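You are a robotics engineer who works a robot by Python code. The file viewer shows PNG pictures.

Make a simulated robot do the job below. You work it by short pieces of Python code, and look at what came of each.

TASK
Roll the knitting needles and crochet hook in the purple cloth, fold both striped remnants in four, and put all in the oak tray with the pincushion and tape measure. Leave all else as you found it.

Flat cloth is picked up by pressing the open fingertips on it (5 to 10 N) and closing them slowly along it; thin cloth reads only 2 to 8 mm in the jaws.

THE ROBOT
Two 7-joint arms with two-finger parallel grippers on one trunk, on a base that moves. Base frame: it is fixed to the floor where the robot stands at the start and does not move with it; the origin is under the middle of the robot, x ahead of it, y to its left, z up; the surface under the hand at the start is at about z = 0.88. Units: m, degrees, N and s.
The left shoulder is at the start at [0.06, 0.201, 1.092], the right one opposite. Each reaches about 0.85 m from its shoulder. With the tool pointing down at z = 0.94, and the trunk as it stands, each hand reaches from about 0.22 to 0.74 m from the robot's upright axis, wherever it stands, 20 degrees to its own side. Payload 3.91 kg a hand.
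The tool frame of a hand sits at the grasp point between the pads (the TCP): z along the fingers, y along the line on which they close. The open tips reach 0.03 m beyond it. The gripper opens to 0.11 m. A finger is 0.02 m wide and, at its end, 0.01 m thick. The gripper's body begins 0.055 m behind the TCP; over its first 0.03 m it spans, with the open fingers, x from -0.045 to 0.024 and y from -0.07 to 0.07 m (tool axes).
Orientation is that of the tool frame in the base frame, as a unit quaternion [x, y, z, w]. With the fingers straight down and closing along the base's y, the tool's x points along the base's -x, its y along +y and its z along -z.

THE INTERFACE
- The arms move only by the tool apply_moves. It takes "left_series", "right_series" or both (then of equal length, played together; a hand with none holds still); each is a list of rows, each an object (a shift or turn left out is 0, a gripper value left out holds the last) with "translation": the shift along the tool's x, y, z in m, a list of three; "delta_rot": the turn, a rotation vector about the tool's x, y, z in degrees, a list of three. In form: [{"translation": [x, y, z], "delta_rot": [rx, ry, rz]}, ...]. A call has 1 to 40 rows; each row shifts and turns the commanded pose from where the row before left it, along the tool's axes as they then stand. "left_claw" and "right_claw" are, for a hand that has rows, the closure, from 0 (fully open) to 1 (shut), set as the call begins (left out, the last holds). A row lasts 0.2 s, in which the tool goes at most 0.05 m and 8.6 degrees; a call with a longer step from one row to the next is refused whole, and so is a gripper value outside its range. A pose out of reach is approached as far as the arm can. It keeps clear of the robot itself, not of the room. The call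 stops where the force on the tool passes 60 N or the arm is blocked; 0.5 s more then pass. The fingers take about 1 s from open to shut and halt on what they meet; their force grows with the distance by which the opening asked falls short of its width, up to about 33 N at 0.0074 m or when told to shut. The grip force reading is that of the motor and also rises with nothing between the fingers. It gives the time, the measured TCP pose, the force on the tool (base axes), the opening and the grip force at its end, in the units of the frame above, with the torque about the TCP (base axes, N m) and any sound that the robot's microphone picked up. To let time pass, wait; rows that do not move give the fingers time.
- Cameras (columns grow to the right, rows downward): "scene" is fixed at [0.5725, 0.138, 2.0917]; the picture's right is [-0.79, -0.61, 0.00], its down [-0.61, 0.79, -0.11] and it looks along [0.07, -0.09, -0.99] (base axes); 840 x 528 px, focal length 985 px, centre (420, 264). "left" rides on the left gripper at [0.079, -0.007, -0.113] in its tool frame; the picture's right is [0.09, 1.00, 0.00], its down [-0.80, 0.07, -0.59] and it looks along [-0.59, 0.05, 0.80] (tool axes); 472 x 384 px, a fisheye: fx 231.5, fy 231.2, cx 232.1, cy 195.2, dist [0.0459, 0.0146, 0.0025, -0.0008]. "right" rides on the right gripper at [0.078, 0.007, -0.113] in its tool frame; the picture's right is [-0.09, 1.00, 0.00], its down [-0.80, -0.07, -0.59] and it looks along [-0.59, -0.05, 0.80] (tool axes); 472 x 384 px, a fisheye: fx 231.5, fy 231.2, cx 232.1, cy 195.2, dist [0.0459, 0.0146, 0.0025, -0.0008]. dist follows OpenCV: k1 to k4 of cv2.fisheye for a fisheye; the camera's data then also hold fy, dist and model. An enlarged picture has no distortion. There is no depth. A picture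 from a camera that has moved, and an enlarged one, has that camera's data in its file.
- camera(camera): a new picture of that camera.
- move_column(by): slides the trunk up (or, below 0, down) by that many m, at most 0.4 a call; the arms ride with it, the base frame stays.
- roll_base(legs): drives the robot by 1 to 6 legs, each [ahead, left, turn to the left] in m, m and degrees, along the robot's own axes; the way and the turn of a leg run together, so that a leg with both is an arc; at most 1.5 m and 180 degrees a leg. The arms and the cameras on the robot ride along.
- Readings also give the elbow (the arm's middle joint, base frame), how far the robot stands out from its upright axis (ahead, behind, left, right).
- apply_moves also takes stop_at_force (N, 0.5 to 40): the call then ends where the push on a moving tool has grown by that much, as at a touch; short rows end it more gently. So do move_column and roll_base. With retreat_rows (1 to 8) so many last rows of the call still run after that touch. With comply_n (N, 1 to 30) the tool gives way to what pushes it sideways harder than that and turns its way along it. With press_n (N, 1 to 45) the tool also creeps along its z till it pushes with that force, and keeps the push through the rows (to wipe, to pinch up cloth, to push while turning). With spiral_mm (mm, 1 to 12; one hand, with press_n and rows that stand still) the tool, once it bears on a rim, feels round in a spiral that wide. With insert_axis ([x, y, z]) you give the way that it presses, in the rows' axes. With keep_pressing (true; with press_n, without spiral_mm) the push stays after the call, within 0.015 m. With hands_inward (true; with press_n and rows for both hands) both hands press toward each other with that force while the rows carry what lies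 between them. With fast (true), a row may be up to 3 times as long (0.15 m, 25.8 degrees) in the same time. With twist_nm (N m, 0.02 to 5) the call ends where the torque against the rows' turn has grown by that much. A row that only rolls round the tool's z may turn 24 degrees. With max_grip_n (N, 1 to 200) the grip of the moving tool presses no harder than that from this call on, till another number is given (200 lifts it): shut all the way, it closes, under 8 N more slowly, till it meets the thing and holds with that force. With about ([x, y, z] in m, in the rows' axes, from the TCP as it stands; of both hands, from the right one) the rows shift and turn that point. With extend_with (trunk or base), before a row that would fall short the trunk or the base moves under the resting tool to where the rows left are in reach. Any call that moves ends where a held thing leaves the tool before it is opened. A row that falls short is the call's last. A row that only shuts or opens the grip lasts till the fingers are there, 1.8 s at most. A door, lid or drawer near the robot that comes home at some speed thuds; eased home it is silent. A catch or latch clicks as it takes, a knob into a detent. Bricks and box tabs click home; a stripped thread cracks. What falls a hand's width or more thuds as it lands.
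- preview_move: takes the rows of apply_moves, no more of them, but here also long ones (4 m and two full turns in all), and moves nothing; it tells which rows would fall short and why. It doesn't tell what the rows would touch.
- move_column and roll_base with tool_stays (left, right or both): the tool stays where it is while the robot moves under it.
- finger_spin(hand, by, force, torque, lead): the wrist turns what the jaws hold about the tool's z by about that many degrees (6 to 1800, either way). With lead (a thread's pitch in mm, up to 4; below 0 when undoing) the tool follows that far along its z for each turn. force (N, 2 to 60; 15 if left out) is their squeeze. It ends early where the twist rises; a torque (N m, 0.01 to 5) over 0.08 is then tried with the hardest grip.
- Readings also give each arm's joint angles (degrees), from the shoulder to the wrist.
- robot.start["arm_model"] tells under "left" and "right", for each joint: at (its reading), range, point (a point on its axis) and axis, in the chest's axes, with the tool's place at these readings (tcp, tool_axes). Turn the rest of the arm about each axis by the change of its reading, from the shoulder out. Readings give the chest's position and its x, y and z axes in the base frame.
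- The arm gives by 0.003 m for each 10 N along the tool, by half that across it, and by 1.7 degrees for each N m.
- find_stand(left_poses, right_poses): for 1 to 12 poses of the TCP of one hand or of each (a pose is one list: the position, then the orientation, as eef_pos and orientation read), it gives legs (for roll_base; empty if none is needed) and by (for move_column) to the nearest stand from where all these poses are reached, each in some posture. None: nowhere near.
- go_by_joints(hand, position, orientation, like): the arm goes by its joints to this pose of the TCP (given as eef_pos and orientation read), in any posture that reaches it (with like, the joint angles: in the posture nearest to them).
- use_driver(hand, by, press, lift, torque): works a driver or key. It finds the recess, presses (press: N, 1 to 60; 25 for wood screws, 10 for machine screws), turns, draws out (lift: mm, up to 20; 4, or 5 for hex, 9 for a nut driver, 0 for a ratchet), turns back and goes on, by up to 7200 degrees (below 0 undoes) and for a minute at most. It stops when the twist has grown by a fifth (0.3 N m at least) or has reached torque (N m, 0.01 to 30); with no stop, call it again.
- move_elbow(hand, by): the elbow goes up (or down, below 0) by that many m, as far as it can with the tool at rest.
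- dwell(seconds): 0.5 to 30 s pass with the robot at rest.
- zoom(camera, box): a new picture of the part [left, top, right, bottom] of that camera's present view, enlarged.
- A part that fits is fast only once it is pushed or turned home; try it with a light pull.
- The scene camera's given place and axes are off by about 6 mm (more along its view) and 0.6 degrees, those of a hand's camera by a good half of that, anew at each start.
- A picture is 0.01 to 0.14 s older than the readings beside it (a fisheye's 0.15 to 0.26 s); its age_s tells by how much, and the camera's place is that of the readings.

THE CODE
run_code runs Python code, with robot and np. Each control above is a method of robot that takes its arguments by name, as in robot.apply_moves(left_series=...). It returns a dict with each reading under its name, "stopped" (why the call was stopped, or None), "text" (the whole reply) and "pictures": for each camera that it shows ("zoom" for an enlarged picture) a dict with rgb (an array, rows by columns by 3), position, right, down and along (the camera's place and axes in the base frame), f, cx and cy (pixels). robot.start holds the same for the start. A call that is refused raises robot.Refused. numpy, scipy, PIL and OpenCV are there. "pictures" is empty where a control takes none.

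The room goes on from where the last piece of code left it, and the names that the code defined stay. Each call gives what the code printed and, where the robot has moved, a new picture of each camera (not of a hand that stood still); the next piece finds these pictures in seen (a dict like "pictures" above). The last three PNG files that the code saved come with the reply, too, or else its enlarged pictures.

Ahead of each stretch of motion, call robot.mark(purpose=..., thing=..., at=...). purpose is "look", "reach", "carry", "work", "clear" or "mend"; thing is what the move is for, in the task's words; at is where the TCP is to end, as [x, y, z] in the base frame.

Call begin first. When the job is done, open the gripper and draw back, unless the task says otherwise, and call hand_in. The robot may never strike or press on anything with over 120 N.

Request:
begin()

```text
The code runs in /workdir/runs/start0.
time_s: 0.0
left_eef_pos: [0.3764, 0.2389, 1.1097]
left_orientation: [0.001, 1.0, 0.0, -0.001]
left_ft_force: [0.0, 0.0, 0.0]
left_wrist_torque: [0.0, 0.0, 0.0]
left_opening: 0.11
left_gripper_force: 0.1
left_joint angles: [-7.7, 4.7, -0.1, 106.8, -20.9, 72.4, 14.6]
left_elbow: [0.087, 0.313, 1.41]
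right_eef_pos: [0.3584, -0.1161, 1.0363]
right_orientation: [0.0, 1.0, 0.001, 0.0]
right_ft_force: [0.0, 0.0, 0.0]
right_wrist_torque: [0.0, 0.0, 0.0]
right_opening: 0.11
right_gripper_force: 0.0
right_joint angles: [-21.7, 16.5, 2.5, 116.4, -22.6, 57.6, 38.1]
right_elbow: [0.149, -0.279, 1.409]
trunk travel left (down, up): [-0.536, 0.054]
robot x, y, heading: [-0.001, -0.0, -0.2]
stands out: [0.42, 0.29, 0.38, 0.35]
chest position: [0.0014, 0.0003, 1.0919]
chest axes: [[1.0, 0.0, -0.0013], [0.0, 1.0, -0.0003], [0.0013, 0.0003, 1.0]]
at 0 s; pictures: scene, right, left
```

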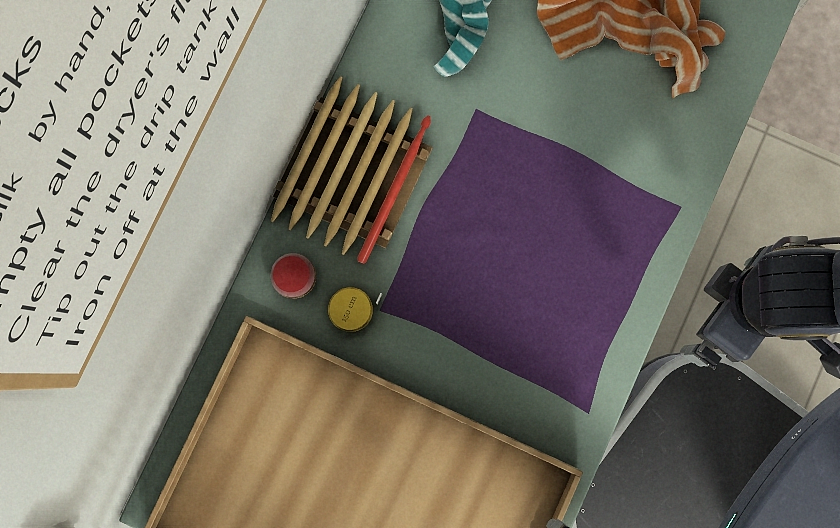

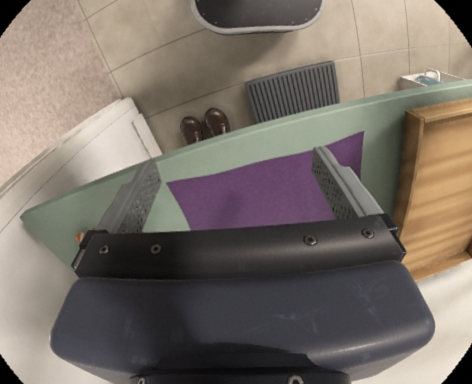

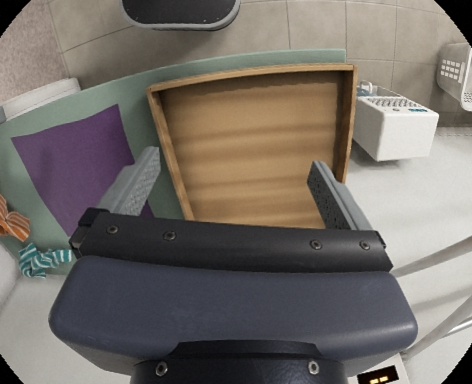

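```python
import numpy as np, cv2, json
from PIL import Image
from scipy.spatial.transform import Rotation as R
s=robot.start
print(s.keys())
for k,v in s['pictures'].items():
    print(k,{a:(b if a!='rgb' else b.shape) for a,b in v.items()})
print(json.dumps(s['arm_model'],default=str)[:3000])
sc=s['pictures']['scene']
Image.fromarray(sc['rgb']).resize((1680,1056),Image.LANCZOS).save('scene2x.png')
Image.fromarray(s['pictures']['left']['rgb']).resize((472*3,384*3),Image.LANCZOS).save('l3.png')
Image.fromarray(s['pictures']['right']['rgb']).resize((472*3,384*3),Image.LANCZOS).save('r3.png')
```

```text
dict_keys(['stopped', 'text', 'time_s', 'left_eef_pos', 'left_orientation', 'left_ft_force', 'left_wrist_torque', 'left_opening', 'left_gripper_force', 'left_joint angles', 'left_elbow', 'right_eef_pos', 'right_orientation', 'right_ft_force', 'right_wrist_torque', 'right_opening', 'right_gripper_force', 'right_joint angles', 'right_elbow', 'trunk travel left (down, up)', 'robot x, y, heading', 'stands out', 'chest position', 'chest axes', 'pictures', 'arm_model'])
scene {'position': array([0.5725, 0.138 , 2.0917]), 'right': array([-0.7924, -0.61  ,  0.    ]), 'down': array([-0.6064,  0.7878, -0.1078]), 'along': array([ 0.0657, -0.0854, -0.9942]), 'f': 985.3, 'cx': 420.0, 'cy': 264.0, 'age_s': 0.038, 'rgb': (528, 840, 3)}
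right {'position': array([ 0.2784, -0.1078,  1.15  ]), 'right': array([8.860e-02, 9.961e-01, 3.000e-04]), 'down': array([ 0.8012, -0.0715,  0.5941]), 'along': array([ 0.5919, -0.0524, -0.8044]), 'f': 231.5, 'cx': 232.1, 'cy': 195.2, 'fy': 231.2, 'dist': array([ 0.0459,  0.0146,  0.0025, -0.0008]), 'model': 'fisheye', 'age_s': 0.173, 'rgb': (384, 472, 3)}
left {'position': array([0.2983, 0.2304, 1.2227]), 'right': array([-8.610e-02,  9.963e-01,  8.000e-04]), 'down': array([0.8021, 0.0689, 0.5933]), 'along': array([ 0.5911,  0.0517, -0.8049]), 'f': 231.5, 'cx': 232.1, 'cy': 195.2, 'fy': 231.2, 'dist': array([ 0.0459,  0.0146,  0.0025, -0.0008]), 'model': 'fisheye', 'age_s': 0.205, 'rgb': (384, 472, 3)}
{"left": {"at": [-7.69, 4.67, -0.13, 106.84, -20.94, 72.44, 14.55], "range": [[-129.0, 129.0], [-84.0, 118.0], [-147.0, 147.0], [2.0, 152.0], [-164.0, 164.0], [-115.0, 115.0], [-172.0, 172.0]], "point": [[0.0588, 0.146, -0.1508], [0.0586, 0.2011, 0.0004], [0.0666, 0.2347, 0.0957], [0.0854, 0.3131, 0.3181], [0.1775, 0.2891, 0.2881], [0.3733, 0.238, 0.2241], [0.3734, 0.2381, 0.1541]], "axis": [[-0.0012, 0.3427, 0.9395], [0.1343, 0.931, -0.3394], [-0.0794, -0.3313, -0.9402], [0.132, 0.9314, -0.3393], [-0.9227, 0.2406, 0.3013], [0.2527, 0.9675, 0.0015], [-0.0008, -0.0013, 1.0]], "slides": [false, false, false, false, false, false, false], "tcp": [0.3735, 0.2383, 0.0191], "tool_axes": [[-1.0, 0.0015, -0.0008], [0.0015, 1.0, 0.0013], [0.0008, 0.0013, -1.0]]}, "right": {"at": [-21.66, 16.5, 2.5, 116.41, -22.57, 57.63, 38.06], "range": [[-129.0, 129.0], [-84.0, 118.0], [-147.0, 147.0], [2.0, 152.0], [-164.0, 164.0], [-115.0, 115.0], [-172.0, 172.0]], "point": [[0.0588, -0.1465, -0.1509], [0.0586, -0.2017, 0.0002], [0.0852, -0.2251, 0.0953], [0.1474, -0.2796, 0.3169], [0.2139, -0.2276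, 0.2637], [0.3552, -0.1169, 0.1506], [0.3554, -0.1169, 0.0806]], "axis": [[0.0012, 0.3431, -0.9393], [-0.3696, 0.8729, 0.3184], [0.2627, -0.2306, 0.9369], [-0.4081, 0.8533, 0.3244], [0.6662, 0.5214, -0.5333], [-0.6164, 0.7874, -0.0003], [0.0022, 0.0014, -1.0]], "slides": [false, false, false, false, false, false, false], "tcp": [0.3557, -0.1167, -0.0544], "tool_axes": [[-1.0, 0.0001, -0.0022], [0.0001, 1.0, 0.0014], [0.0022, 0.0014, -1.0]]}}
at 0 s; pictures: scene2x.png, l3.png, r3.png
```

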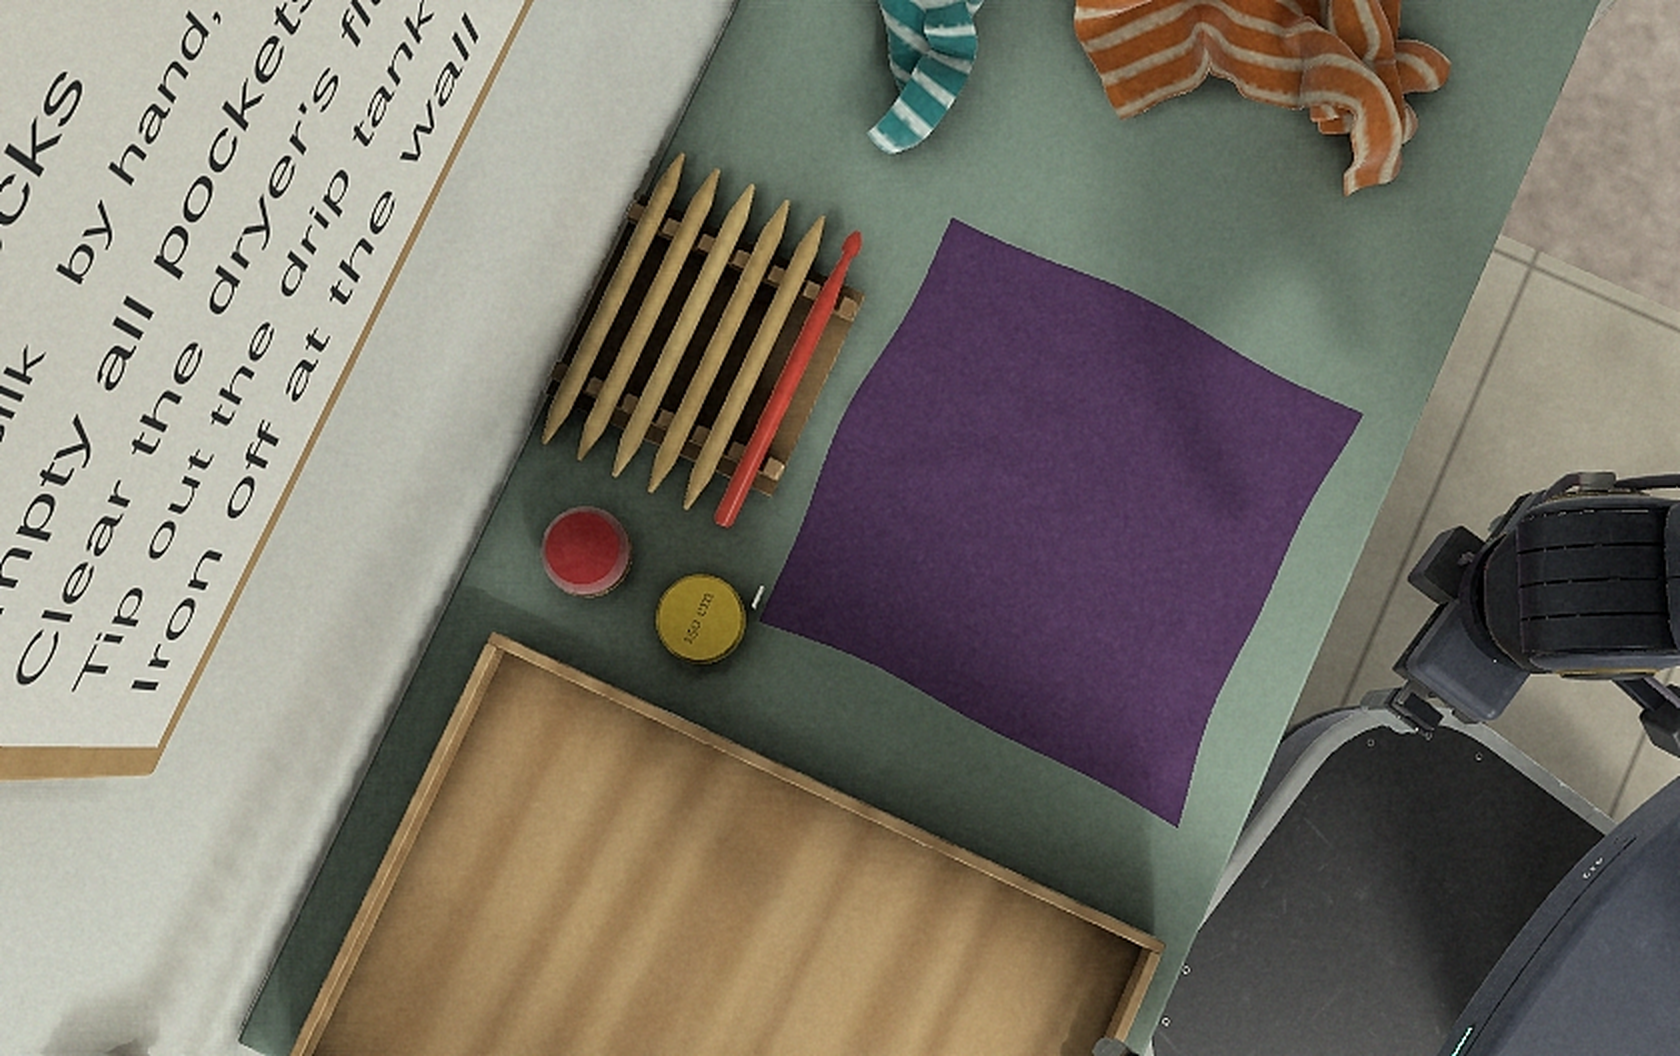

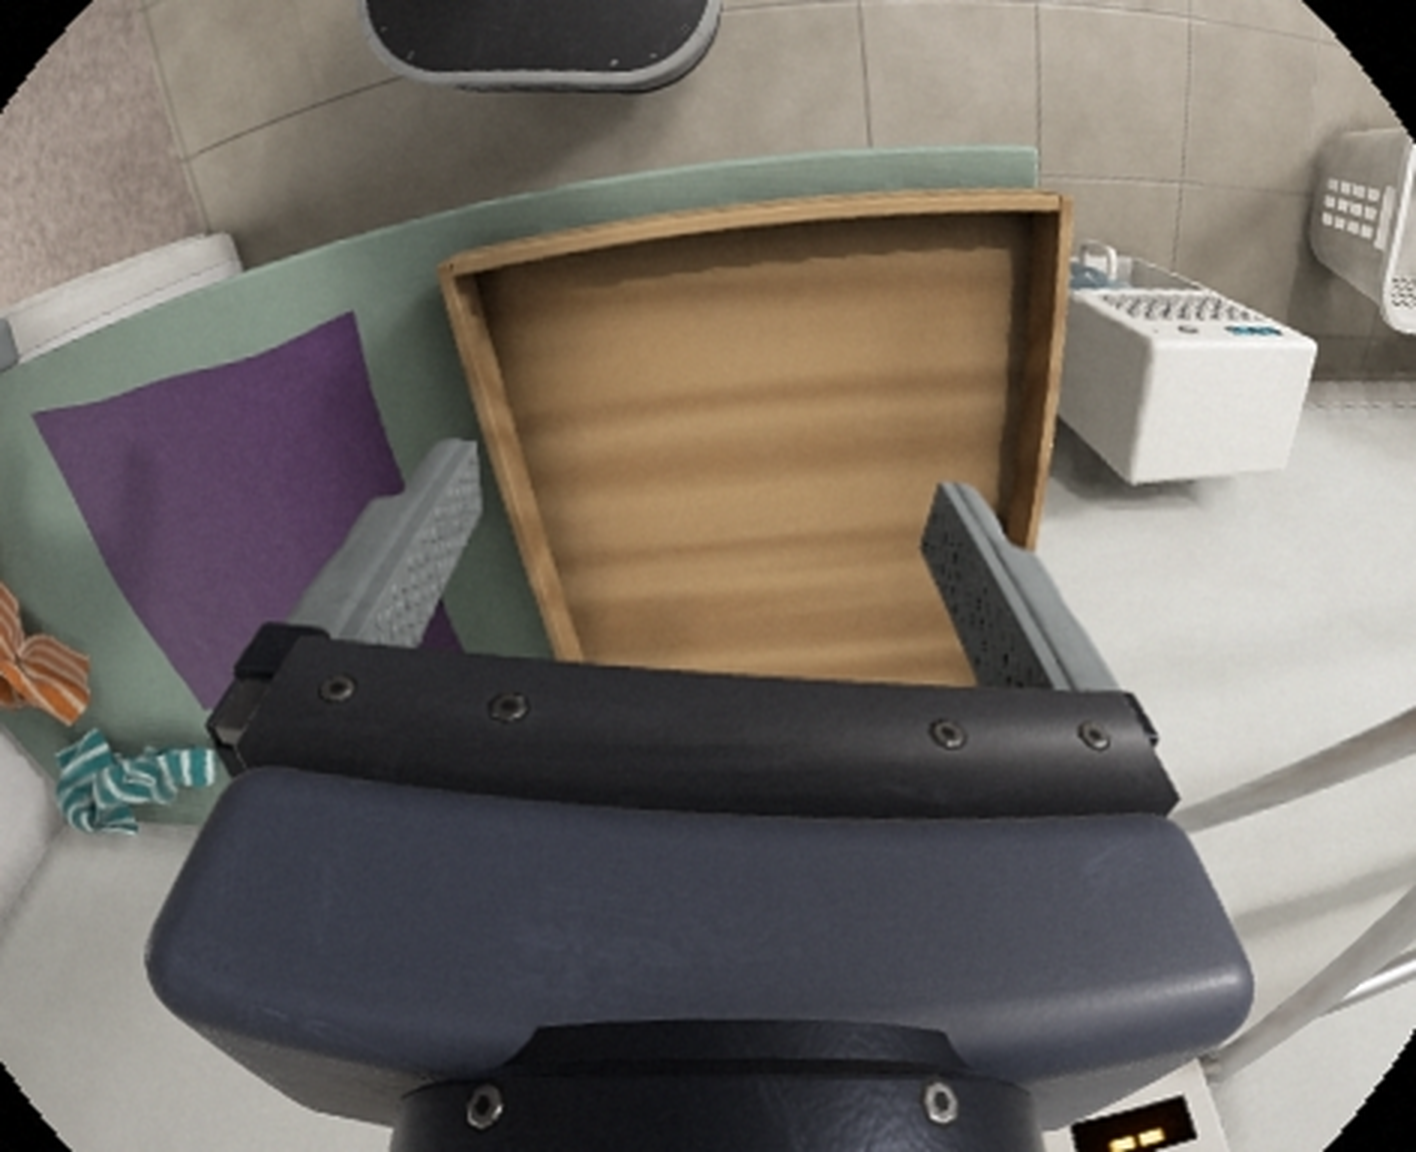

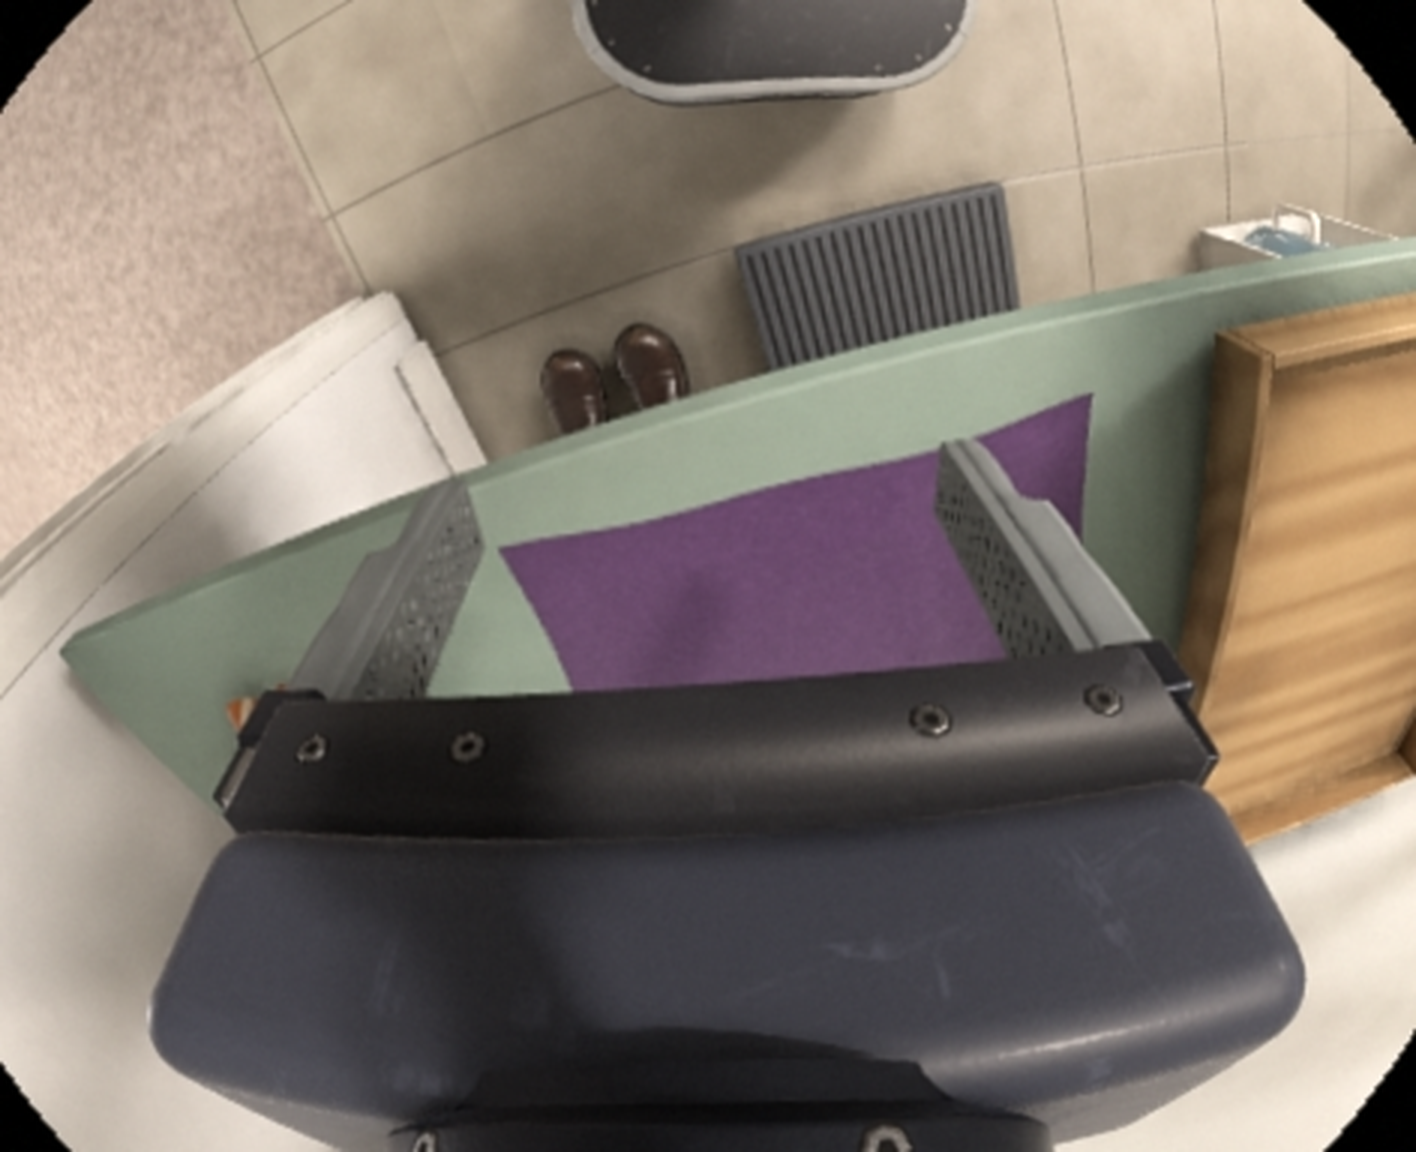

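```python
def ray(p,u,v):
    x=(u-p['cx'])/p['f']; y=(v-p['cy'])/p.get('fy',p['f'])
    if p.get('model')=='fisheye':
        q=cv2.fisheye.undistortPoints(np.array([[[x,y]]],float),np.eye(3),np.array(p['dist'],float))[0,0]
        # robust
        td=np.hypot(x,y); th=td; k=p['dist']
        for _ in range(20):
            f=th*(1+k[0]*th**2+k[1]*th**4+k[2]*th**6+k[3]*th**8)-td
            df=1+3*k[0]*th**2+5*k[1]*th**4+7*k[2]*th**6+9*k[3]*th**8
            th-=f/df
        s_=np.sin(th)/max(td,1e-9)
        d=np.array(p['right'])*x*s_+np.array(p['down'])*y*s_+np.array(p['along'])*np.cos(th)
    else:
        d=np.array(p['right'])*x+np.array(p['down'])*y+np.array(p['along'])
    return np.array(p['position'],float),d/np.linalg.norm(d)
def onz(p,u,v,z):
    o,d=ray(p,u,v); return o+d*(z-o[2])/d[2]
def proj(p,P):
    P=np.asarray(P,float)-np.array(p['position'])
    X=P@np.array(p['right']);Y=P@np.array(p['down']);Z=P@np.array(p['along'])
    if p.get('model')=='fisheye':
        r=np.hypot(X,Y);th=np.arctan2(r,Z);k=p['dist']
        td=th*(1+k[0]*th**2+k[1]*th**4+k[2]*th**6+k[3]*th**8)
        s_=td/np.maximum(r,1e-9)
        return np.stack([p['cx']+p['f']*X*s_,p['cy']+p['fy']*Y*s_],-1)
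    return np.stack([p['cx']+p['f']*X/Z,p['cy']+p.get('fy',p['f'])*Y/Z],-1)
def tri(rs):
    A=np.zeros((3,3));b=np.zeros(3)
    for o,d in rs:
        M=np.eye(3)-np.outer(d,d);A+=M;b+=M@o
    P=np.linalg.solve(A,b)
    return P,[round(float(np.linalg.norm(np.cross(P-o,d))),4) for o,d in rs]
S0=s['pictures']
print('corner near-right',tri([ray(S0['scene'],1362/2,413/2),ray(S0['left'],35/3,414/3),ray(S0['right'],500/3,548/3)]))
print('corner near-left',tri([ray(S0['scene'],1178/2,826/2),ray(S0['left'],354/3,312/3),ray(S0['right'],1092/3,394/3)]))
print('tray corner',tri([ray(S0['scene'],1163/2,944/2),ray(S0['left'],441/3,264/3),ray(S0['right'],1270/3,355/3)]))
def topdown(p,z,x0,x1,y0,y1,res=0.001,name=None,grid=0.05):
    # up = +x, left = +y
    xs=np.arange(x1,x0,-res);ys=np.arange(y1,y0,-res)
    Y,X=np.meshgrid(ys,xs)
    uv=proj(p,np.stack([X,Y,np.full_like(X,z)],-1))
    im=cv2.remap(p['rgb'],(uv[...,0]-0.5).astype(np.float32),(uv[...,1]-0.5).astype(np.float32),cv2.INTER_CUBIC)
    im=im.copy()
    if grid:
        ov=im.copy()
        for x in np.arange(np.ceil(x0/grid)*grid,x1,grid):
            r=int(round((x1-x)/res));cv2.line(ov,(0,r),(im.shape[1],r),(255,255,0),1)
        for y in np.arange(np.ceil(y0/grid)*grid,y1,grid):
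            c=int(round((y1-y)/res));cv2.line(ov,(c,0),(c,im.shape[0]),(255,255,0),1)
        im=cv2.addWeighted(ov,0.3,im,0.7,0)
        for x in np.arange(np.ceil(x0/grid)*grid,x1,grid):
            r=int(round((x1-x)/res));cv2.putText(im,'%.2f'%x,(2,r-2),0,0.45,(255,255,255),1)
        for y in np.arange(np.ceil(y0/grid)*grid,y1,grid):
            c=int(round((y1-y)/res));cv2.putText(im,'%.2f'%y,(c+2,12),0,0.4,(255,255,255),1)
    if name: Image.fromarray(im).save(name)
    return im
topdown(S0['scene'],0.88,0.2,1.1,-0.7,0.7,name='td_scene.png')
topdown(S0['left'],0.88,0.2,1.1,-0.7,0.7,name='td_left.png')
topdown(S0['right'],0.88,0.2,1.1,-0.7,0.7,name='td_right.png');
```

```text
corner near-right (array([ 0.44493173, -0.21760944,  0.87607886]), [0.0077, 0.0062, 0.0035])
corner near-left (array([0.38417367, 0.05688805, 0.88425585]), [0.0062, 0.0057, 0.0015])
tray corner (array([0.35367206, 0.11960543, 0.91826839]), [0.0046, 0.0047, 0.0003])
at 0 s; pictures: td_scene.png, td_left.png, td_right.png
```

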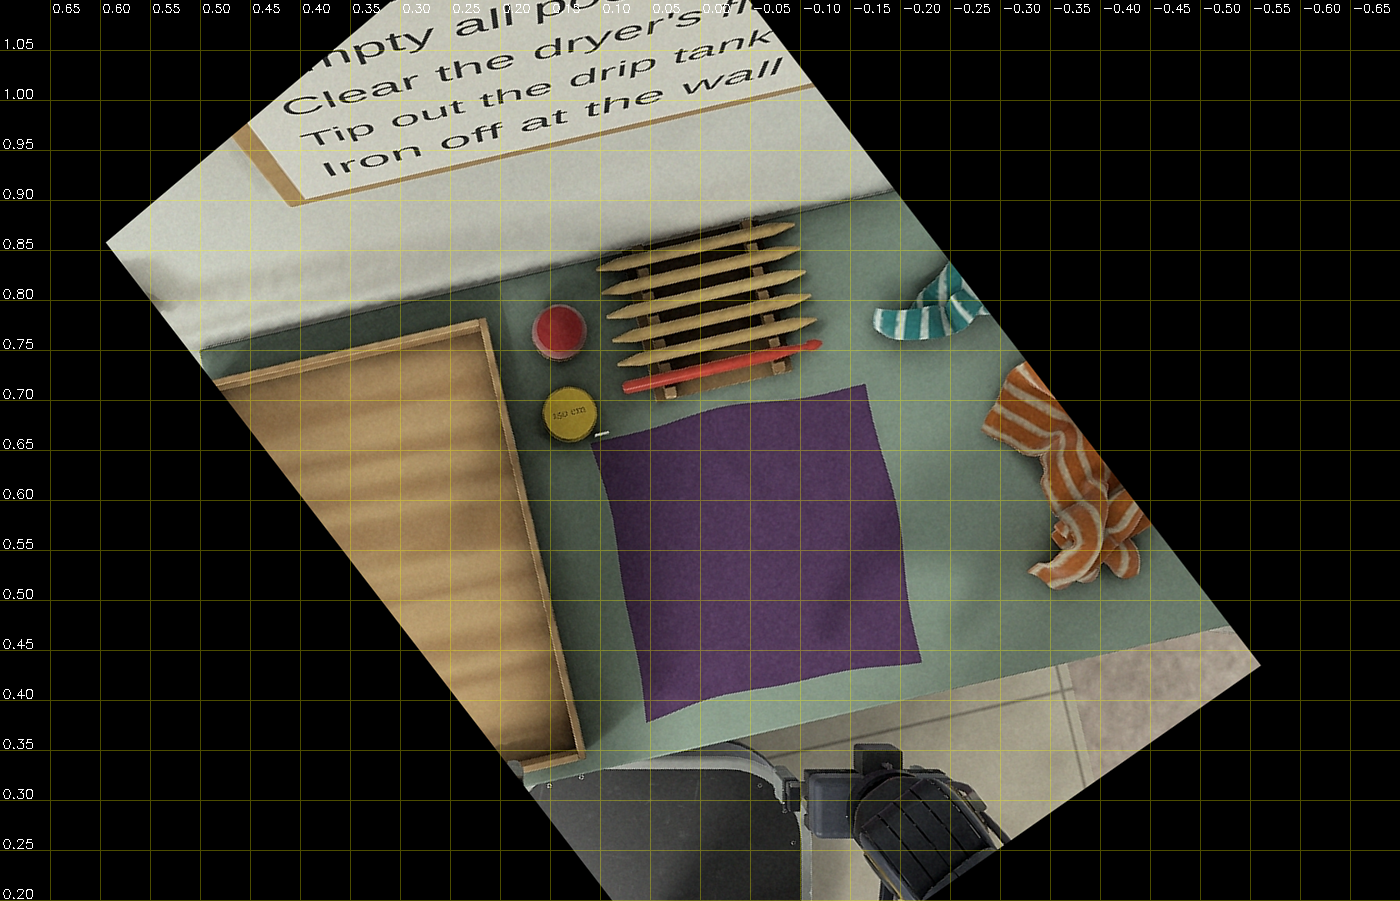

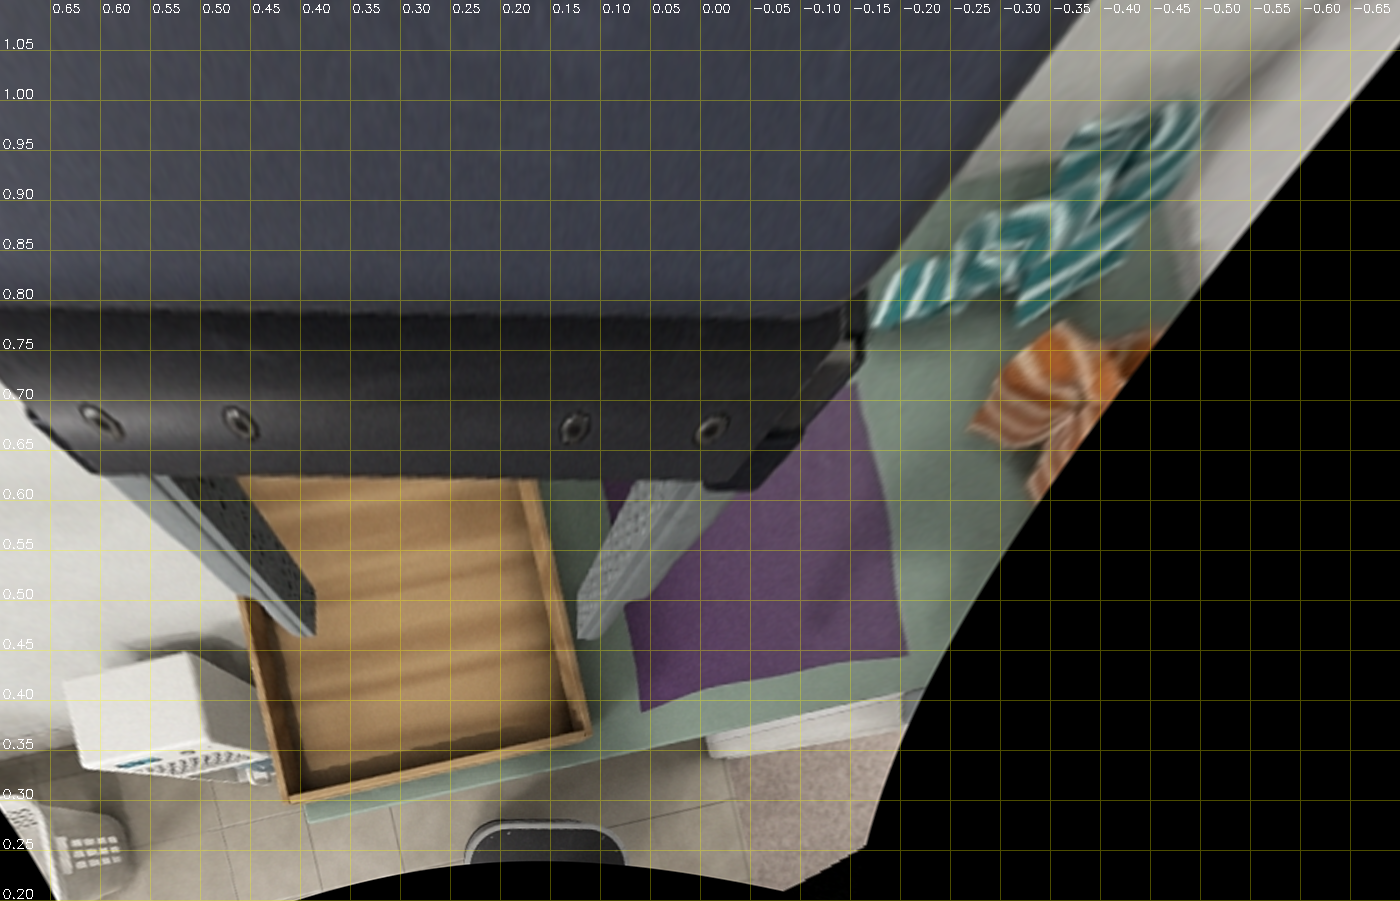

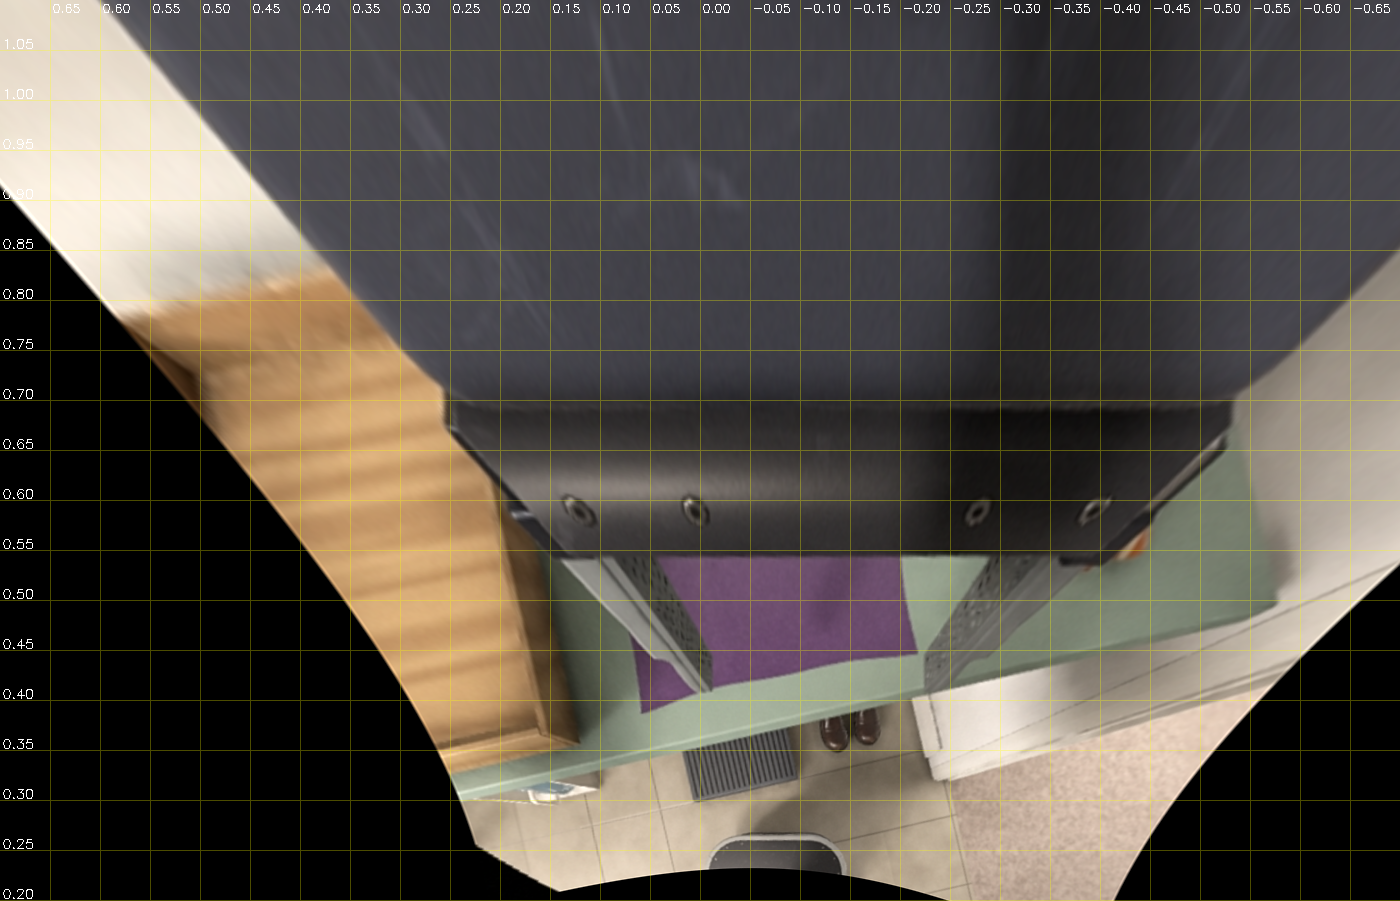

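```python
z1=robot.zoom(camera='scene',box=[255,60,455,280])['pictures']['zoom']
z2=robot.zoom(camera='scene',box=[520,0,740,120])['pictures']['zoom']
z3=robot.zoom(camera='scene',box=[250,235,400,350])['pictures']['zoom']
for z in (z1,z2,z3): print({a:(b if a!='rgb' else b.shape) for a,b in z.items()})
```

```text
{'position': array([0.5725, 0.138 , 2.0917]), 'right': array([-0.7924, -0.61  ,  0.    ]), 'down': array([-0.6064,  0.7878, -0.1078]), 'along': array([ 0.0657, -0.0854, -0.9942]), 'f': 2364.6, 'cx': 576.0, 'cy': 489.6, 'age_s': 0.038, 'rgb': (528, 840, 3)}
{'position': array([0.5725, 0.138 , 2.0917]), 'right': array([-0.7924, -0.61  ,  0.    ]), 'down': array([-0.6064,  0.7878, -0.1078]), 'along': array([ 0.0657, -0.0854, -0.9942]), 'f': 3761.9, 'cx': -381.8, 'cy': 1008.0, 'age_s': 0.038, 'rgb': (528, 840, 3)}
{'position': array([0.5725, 0.138 , 2.0917]), 'right': array([-0.7924, -0.61  ,  0.    ]), 'down': array([-0.6064,  0.7878, -0.1078]), 'along': array([ 0.0657, -0.0854, -0.9942]), 'f': 4523.6, 'cx': 856.2, 'cy': 133.1, 'age_s': 0.038, 'rgb': (528, 840, 3)}
at 0 s; pictures: 002_zoom.png, 003_zoom.png, 004_zoom.png
```

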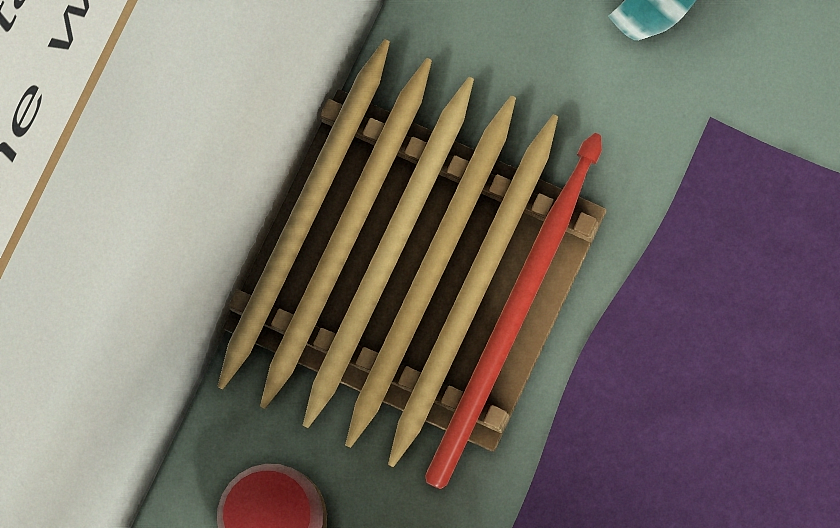

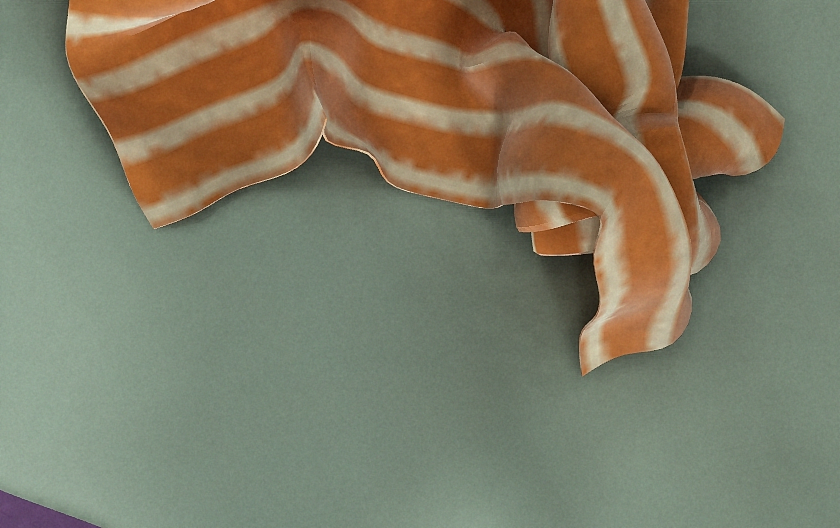

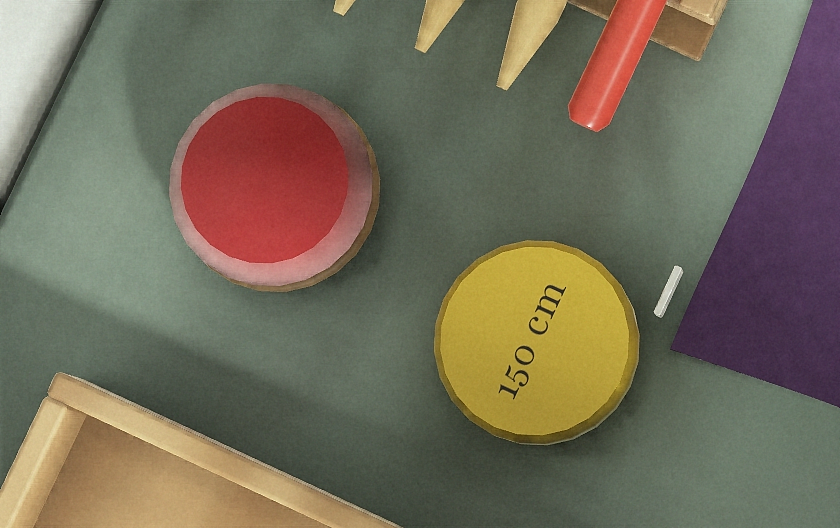

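```python
sc=S0['scene']
def ang(a,b): d=b-a; return np.degrees(np.arctan2(d[0],-d[1]))
a=onz(sc,1150/2,1040/2,.88);b=onz(sc,1598/2,5/2,.88);print('front',a,b,ang(a,b))
a=onz(sc,240/2,1040/2,.88);b=onz(sc,735/2,5/2,.88);print('rear',a,b,ang(a,b))
a=onz(S0['left'],1036/3,148/3,.88);b=onz(S0['left'],2/3,372/3,.88);print('front L',a,b,ang(a,b))
a=onz(S0['right'],1410/3,252/3,.88);b=onz(S0['right'],62/3,652/3,.88);print('front R',a,b,ang(a,b))
TH=np.radians(12.4)
U=np.array([np.cos(TH),np.sin(TH),0]);V=np.array([-np.sin(TH),np.cos(TH),0]);Z=np.array([0,0,1.])
TB=np.stack([U,V,Z],1)
def T(P): return np.asarray(P)@TB      # base->table
def B(p): return np.asarray(p,float)@TB.T    # table->base
np.set_printoptions(precision=4,suppress=True,linewidth=160)
ends=[((386,41),(221,387)),((429,59),(263,406)),((471,78),(306,427)),((514,96),(348,446)),((556,115),(391,465)),((597,134),(434,487))]
for a,b in ends:
    A=T(onz(z1,*a,0.91));Bb=T(onz(z1,*b,0.91));print(A,Bb,np.linalg.norm(A-Bb))
for n,(u,v) in dict(c1=(1362,413),c2=(1178,826),c3=(761,621),c4=(953,218),rear=(240,1040),rear2=(735,5),front=(1598,5)).items(): print(n,T(onz(sc,u/2,v/2,.88)))
for n,(u,v) in dict(rack1=(605,209),rack2=(497,451)).items(): print(n,T(onz(z1,u,v,.885)))
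print('sign corner',ray(sc,153/2,773/2))
print('tape',T(onz(z3,537,342,.90)),'pin',T(onz(z3,265,180,.92)),T(onz(z3,278,189,.89)))
for n,(u,v) in dict(t1=(1163,944),t2=(492,633)).items(): print(n,T(onz(sc,u/2,v/2,.92)))
print(T(onz(S0['left'],1073/3,196/3,.92)),T(onz(S0['left'],441/3,264/3,.92)),T(onz(S0['right'],62/3,652/3,.88)))
```

```text
front [0.31585589 0.16564893 0.88      ] [ 0.47441757 -0.52598556  0.88      ] 12.912297340516883
rear [0.74960939 0.49955811 0.88      ] [ 0.90988859 -0.19075421  0.88      ] 13.071533038513328
front L [0.27699433 0.39170241 0.88      ] [ 0.41303483 -0.22410967  0.88      ] 12.457270268075384
front R [0.30660596 0.2385153  0.88      ] [ 0.49526248 -0.57260935  0.88      ] 13.09342600860388
[ 0.83   -0.2721  0.91  ] [ 0.8277 -0.0749  0.91  ] 0.1972132623220694
[ 0.806 -0.273  0.91 ] [ 0.8042 -0.0752  0.91  ] 0.19772954212394867
[ 0.7822 -0.2731  0.91  ] [ 0.7799 -0.0749  0.91  ] 0.19826489124987293
[ 0.7582 -0.2739  0.91  ] [ 0.7566 -0.0752  0.91  ] 0.19877973709596838
[ 0.7345 -0.2741  0.91  ] [ 0.7328 -0.0757  0.91  ] 0.19839517608318744
[ 0.7113 -0.274   0.91  ] [ 0.7084 -0.0749  0.91  ] 0.19917591388443737
c1 [ 0.3813 -0.3104  0.88  ]
c2 [ 0.3809 -0.0295  0.88  ]
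c3 [ 0.6641 -0.0342  0.88  ]
c4 [ 0.6638 -0.3148  0.88  ]
rear [0.8394 0.3269 0.88  ]
rear2 [ 0.8477 -0.3817  0.88  ]
front [ 0.3504 -0.6156  0.88  ]
rack1 [ 0.6932 -0.2457  0.885 ]
rack2 [ 0.6897 -0.1073  0.885 ]
sign corner (array([0.5725, 0.138 , 2.0917]), array([ 0.25  ,  0.2112, -0.9449]))
tape [ 0.6963 -0.0191  0.9   ] pin [ 0.7768 -0.0265  0.92  ] [ 0.7774 -0.0268  0.89  ]
t1 [0.3678 0.0379 0.92  ]
t2 [0.8033 0.0418 0.92  ]
[0.3737 0.3228 0.92  ] [0.3746 0.0445 0.92  ] [ 0.3607 -0.6656  0.88  ]
at 0 s; pictures: none, as the robot has not moved
```

```python
TH=np.radians(12.7)
U=np.array([np.cos(TH),np.sin(TH),0]);V=np.array([-np.sin(TH),np.cos(TH),0])
TB=np.stack([U,V,Z],1)
RTB=R.from_matrix(TB)
R0=R.from_matrix(np.array([[-1,0,0],[0,1,0],[0,0,-1.]]))
def ori(yaw=0,tilt=0,side=0):
    "table frame. yaw about Z; tilt>0: fingers point to +u; side>0: fingers point to +v"
    return R.from_euler('x',side,degrees=True)*R.from_euler('y',-tilt,degrees=True)*R.from_euler('z',yaw,degrees=True)*R0
ST={'r':s}
def upd(r):
    ST['r']=r; return r
def tcp(h):
    r=ST['r']; return T(np.array(r[h+'_eef_pos'])),RTB.inv()*R.from_quat(r[h+'_orientation'])
TIP=0.03
def tip(h):
    p,Q=tcp(h); return p+Q.apply([0,0,TIP]),Q
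def basepose(p,Q):
    return list(map(float,B(np.array(p)-Q.apply([0,0,TIP]))))+list(map(float,(RTB*Q).as_quat()))
def rows_from(h,poses,start=None):
    p0,Q0=start if start else tip(h)
    p0=p0-Q0.apply([0,0,TIP]);rows=[]
    for p,Q in poses:
        p=np.array(p,float)-Q.apply([0,0,TIP])
        rows.append(dict(translation=[float(x) for x in Q0.inv().apply(p-p0)],delta_rot=[float(x) for x in np.degrees((Q0.inv()*Q).as_rotvec())]))
        p0,Q0=p,Q
    return rows
def _lerp(a,b,t): return (a[0]+(b[0]-a[0])*t, a[1]*R.from_rotvec((a[1].inv()*b[1]).as_rotvec()*t))
def dense(wps,blend=0.4,n=24):
    "rounded polyline through poses, the same sample count for the same number of waypoints"
    out=[wps[0]];m=len(wps);prev=wps[0]
    for i in range(1,m):
        if i<m-1:
            la=np.linalg.norm(wps[i][0]-wps[i-1][0]);lb=np.linalg.norm(wps[i+1][0]-wps[i][0])
            rr=min(blend*la,blend*lb,0.06)
            fa=rr/la if la>1e-6 and rr>1e-6 else 0.;fb=rr/lb if lb>1e-6 and rr>1e-6 else 0.
            a=_lerp(wps[i],wps[i-1],fa);b=_lerp(wps[i],wps[i+1],fb)
            out+=[_lerp(prev,a,t) for t in np.linspace(0,1,n+1)[1:]]
            out+=[_lerp(_lerp(a,wps[i],t),_lerp(wps[i],b,t),t) for t in np.linspace(0,1,n+1)[1:]]
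            prev=b
        else: out+=[_lerp(prev,wps[i],t) for t in np.linspace(0,1,n+1)[1:]]
    return out
def plan(paths,v=0.2,w=38,blend=0.4,ease=1.5):
    "paths: {hand:[(tip_pos,Q),...]} equal counts. returns {hand:poses per row}"
    D={h:dense([tip(h)]+[(np.array(p,float),Q) for p,Q in wp],blend) for h,wp in paths.items()}
    n=len(next(iter(D.values())));dt=np.zeros(n-1)
    for h,d in D.items():
        assert len(d)==n
        P=np.array([x[0] for x in d]);C=np.array([x[0]-x[1].apply([0,0,TIP]) for x in d])
        a=np.array([np.degrees((d[i][1].inv()*d[i+1][1]).magnitude()) for i in range(n-1)])
        dt=np.maximum.reduce([dt,np.linalg.norm(np.diff(P,axis=0),axis=1)/v,np.linalg.norm(np.diff(C,axis=0),axis=1)/v,a/w])
    S=np.concatenate([[0],np.cumsum(dt+1e-9)]);tot=S[-1]
    N=1
    while True:
        k=np.arange(N)+0.5
        wgt=np.minimum(1,np.minimum(k,N-k)/ease) if ease else np.ones(N)
        if wgt.sum()*0.2>=tot: break
        N+=1
    ts=np.cumsum(wgt)/wgt.sum()*tot
    out={}
    for h,d in D.items():
        o=[]
        for t in ts:
            i=min(max(np.searchsorted(S,t)-1,0),n-2);o.append(_lerp(d[i],d[i+1],min(1,(t-S[i])/(S[i+1]-S[i]))))
        out[h]=o
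    return out
def desc(Q):
    z=Q.apply([0,0,1]);x=Q.apply([1,0,0])
    return 'z%s x%s'%(np.round(z,3),np.round(x,3))
def show(hands=('left','right')):
    r=ST['r']
    for h in hands:
        p,Q=tip(h)
        print(h,'tip',p,desc(Q),'open %.4f grip %.1f'%(r[h+'_opening'],r[h+'_gripper_force']),'F',np.round(T(np.array(r[h+'_ft_force'])),1),'elb',np.round(T(np.array(r[h+'_elbow'])),2),'j',r[h+'_joint angles'])
    print('t',r['time_s'],'stopped:',r['stopped'])
def claw(o): return float(np.clip(1-o/0.11,0,1))
def pv(paths,**kw):
    pl=plan(paths,**kw)
    r=robot.preview_move(**{h+'_series':rows_from(h,p)[:40] for h,p in pl.items()})
    print('rows',len(next(iter(pl.values()))),r['text'])
def go(paths,open=None,v=0.2,w=38,blend=0.4,ease=1.5,hold=0,quiet=False,**kw):
    pl=plan(paths,v,w,blend,ease)
    rows={h:rows_from(h,p)+[dict(translation=[0,0,0])]*hold for h,p in pl.items()}
    N=len(next(iter(rows.values())))
    for i in range(0,N,40):
        a={h+'_series':rw[i:i+40] for h,rw in rows.items()}
        if open and i==0:
            for h,o in open.items(): a[h+'_claw']=claw(o)
        r=upd(robot.apply_moves(**a,**kw))
        if r['stopped']: break
    if not quiet: show(list(paths))
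    return r
def mark(purpose,thing,p,Q=None):
    robot.mark(purpose=purpose,thing=thing,at=basepose(p,Q if Q is not None else ori())[:3])
rp=[basepose([.835,-.18,.90],ori(90,40)),basepose([.71,-.18,.90],ori(90,30)),basepose([.575,-.18,.883],ori(90,0)),basepose([.39,-.27,.88],ori(90,0)),basepose([.69,-.27,.89],ori(90,0)),basepose([.72,-.36,.88],ori(0,0))]
lp=[basepose([.39,-.09,.88],ori(-90,0)),basepose([.69,-.09,.89],ori(-90,0)),basepose([.78,-.03,.89],ori(0,20)),basepose([.65,.18,.9],ori(0,0))]
print(robot.find_stand(left_poses=lp,right_poses=rp))
```

```text
{'stopped': None, 'text': 'legs: [[0.15, -0.15, 0.0], [0.0, 0.0, 15.0]]\nby: 0.0', 'legs': [[0.15, -0.15, 0.0], [0.0, 0.0, 15.0]], 'by': 0.0, 'pictures': {}}
at 0 s; pictures: scene
```

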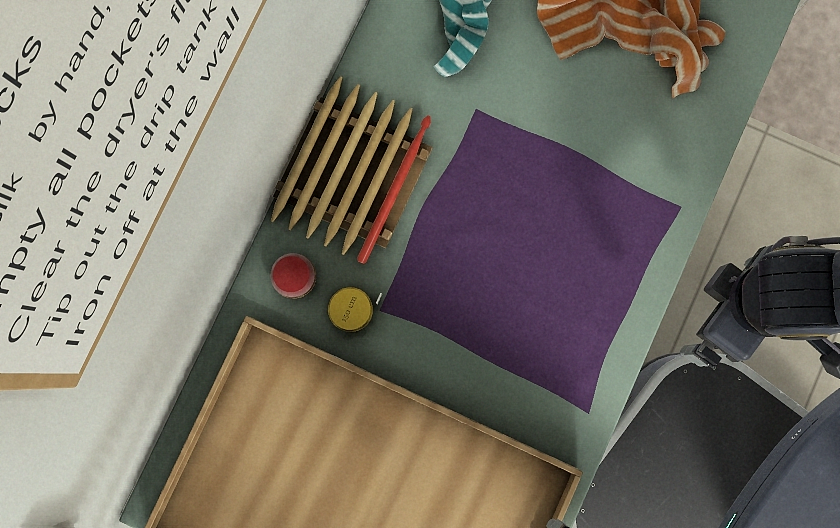

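```python
def arc_leg(u,v,head):
    x,y,hd=ST['r']['robot x, y, heading']
    d=B([u,v,0])[:2]-np.array([x,y]);c,s_=np.cos(np.radians(hd)),np.sin(np.radians(hd))
    d=np.array([c*d[0]+s_*d[1],-s_*d[0]+c*d[1]]);t=np.radians(head-hd)
    if abs(t)<1e-4: return [float(d[0]),float(d[1]),0.]
    M=np.array([[np.sin(t),-(1-np.cos(t))],[1-np.cos(t),np.sin(t)]])/t
    a=np.linalg.solve(M,d);return [float(a[0]),float(a[1]),float(head-hd)]
leg=arc_leg(0.105,-0.18,12.7);print(leg)
robot.mark(purpose='reach',thing='crochet hook',at=list(map(float,B([0.463,-0.296,1.036]))))
r=upd(robot.roll_base(legs=[leg]));print(r['text']);show()
print(T(np.array(list(r['robot x, y, heading'][:2])+[0])))
```

```text
[0.12581550684362014, -0.16752784084548802, 12.899999999999999]
time_s: 2.0
left_eef_pos: [0.4574, 0.1633, 1.1096]
left_orientation: [-0.109, 0.994, 0.0, -0.002]
left_ft_force: [0.1, 0.1, -0.1]
left_wrist_torque: [0.0, 0.01, 0.0]
left_opening: 0.11
left_gripper_force: 0.1
left_joint angles: [-7.7, 4.7, -0.2, 106.8, -20.9, 72.5, 14.5]
left_elbow: [0.159, 0.173, 1.41]
right_eef_pos: [0.5174, -0.1873, 1.0364]
right_orientation: [-0.11, 0.994, 0.0, -0.001]
right_ft_force: [0.0, -0.3, 0.0]
right_wrist_torque: [0.04, -0.01, 0.0]
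right_opening: 0.11
right_gripper_force: 0.0
right_joint angles: [-21.7, 16.5, 2.5, 116.4, -22.5, 57.7, 38.0]
right_elbow: [0.349, -0.392, 1.409]
trunk travel left (down, up): [-0.536, 0.054]
robot x, y, heading: [0.1476, -0.1533, 12.6]
stands out: [0.42, 0.29, 0.38, 0.35]
chest position: [0.1438, -0.1517, 1.0919]
chest axes: [[0.9758, 0.2187, -0.0015], [-0.2187, 0.9758, -0.0001], [0.0015, 0.0004, 1.0]]
left tip [0.482  0.0588 1.0796] z[-0.004  0.    -1.   ] x[-1.     0.003  0.004] open 0.1100 grip 0.1 F [ 0.1  0.1 -0.1] elb [0.19 0.13 1.41] j [-7.7, 4.7, -0.2, 106.8, -20.9, 72.5, 14.5]
right tip [ 0.4635 -0.2965  1.0064] z[-0.002  0.    -1.   ] x[-1.     0.001  0.002] open 0.1100 grip 0.0 F [-0.1 -0.3  0. ] elb [ 0.25 -0.46  1.41] j [-21.7, 16.5, 2.5, 116.4, -22.5, 57.7, 38.0]
t 2.0 stopped: None
[ 0.1103 -0.182   0.    ]
at 2 s; pictures: scene, right, left
```

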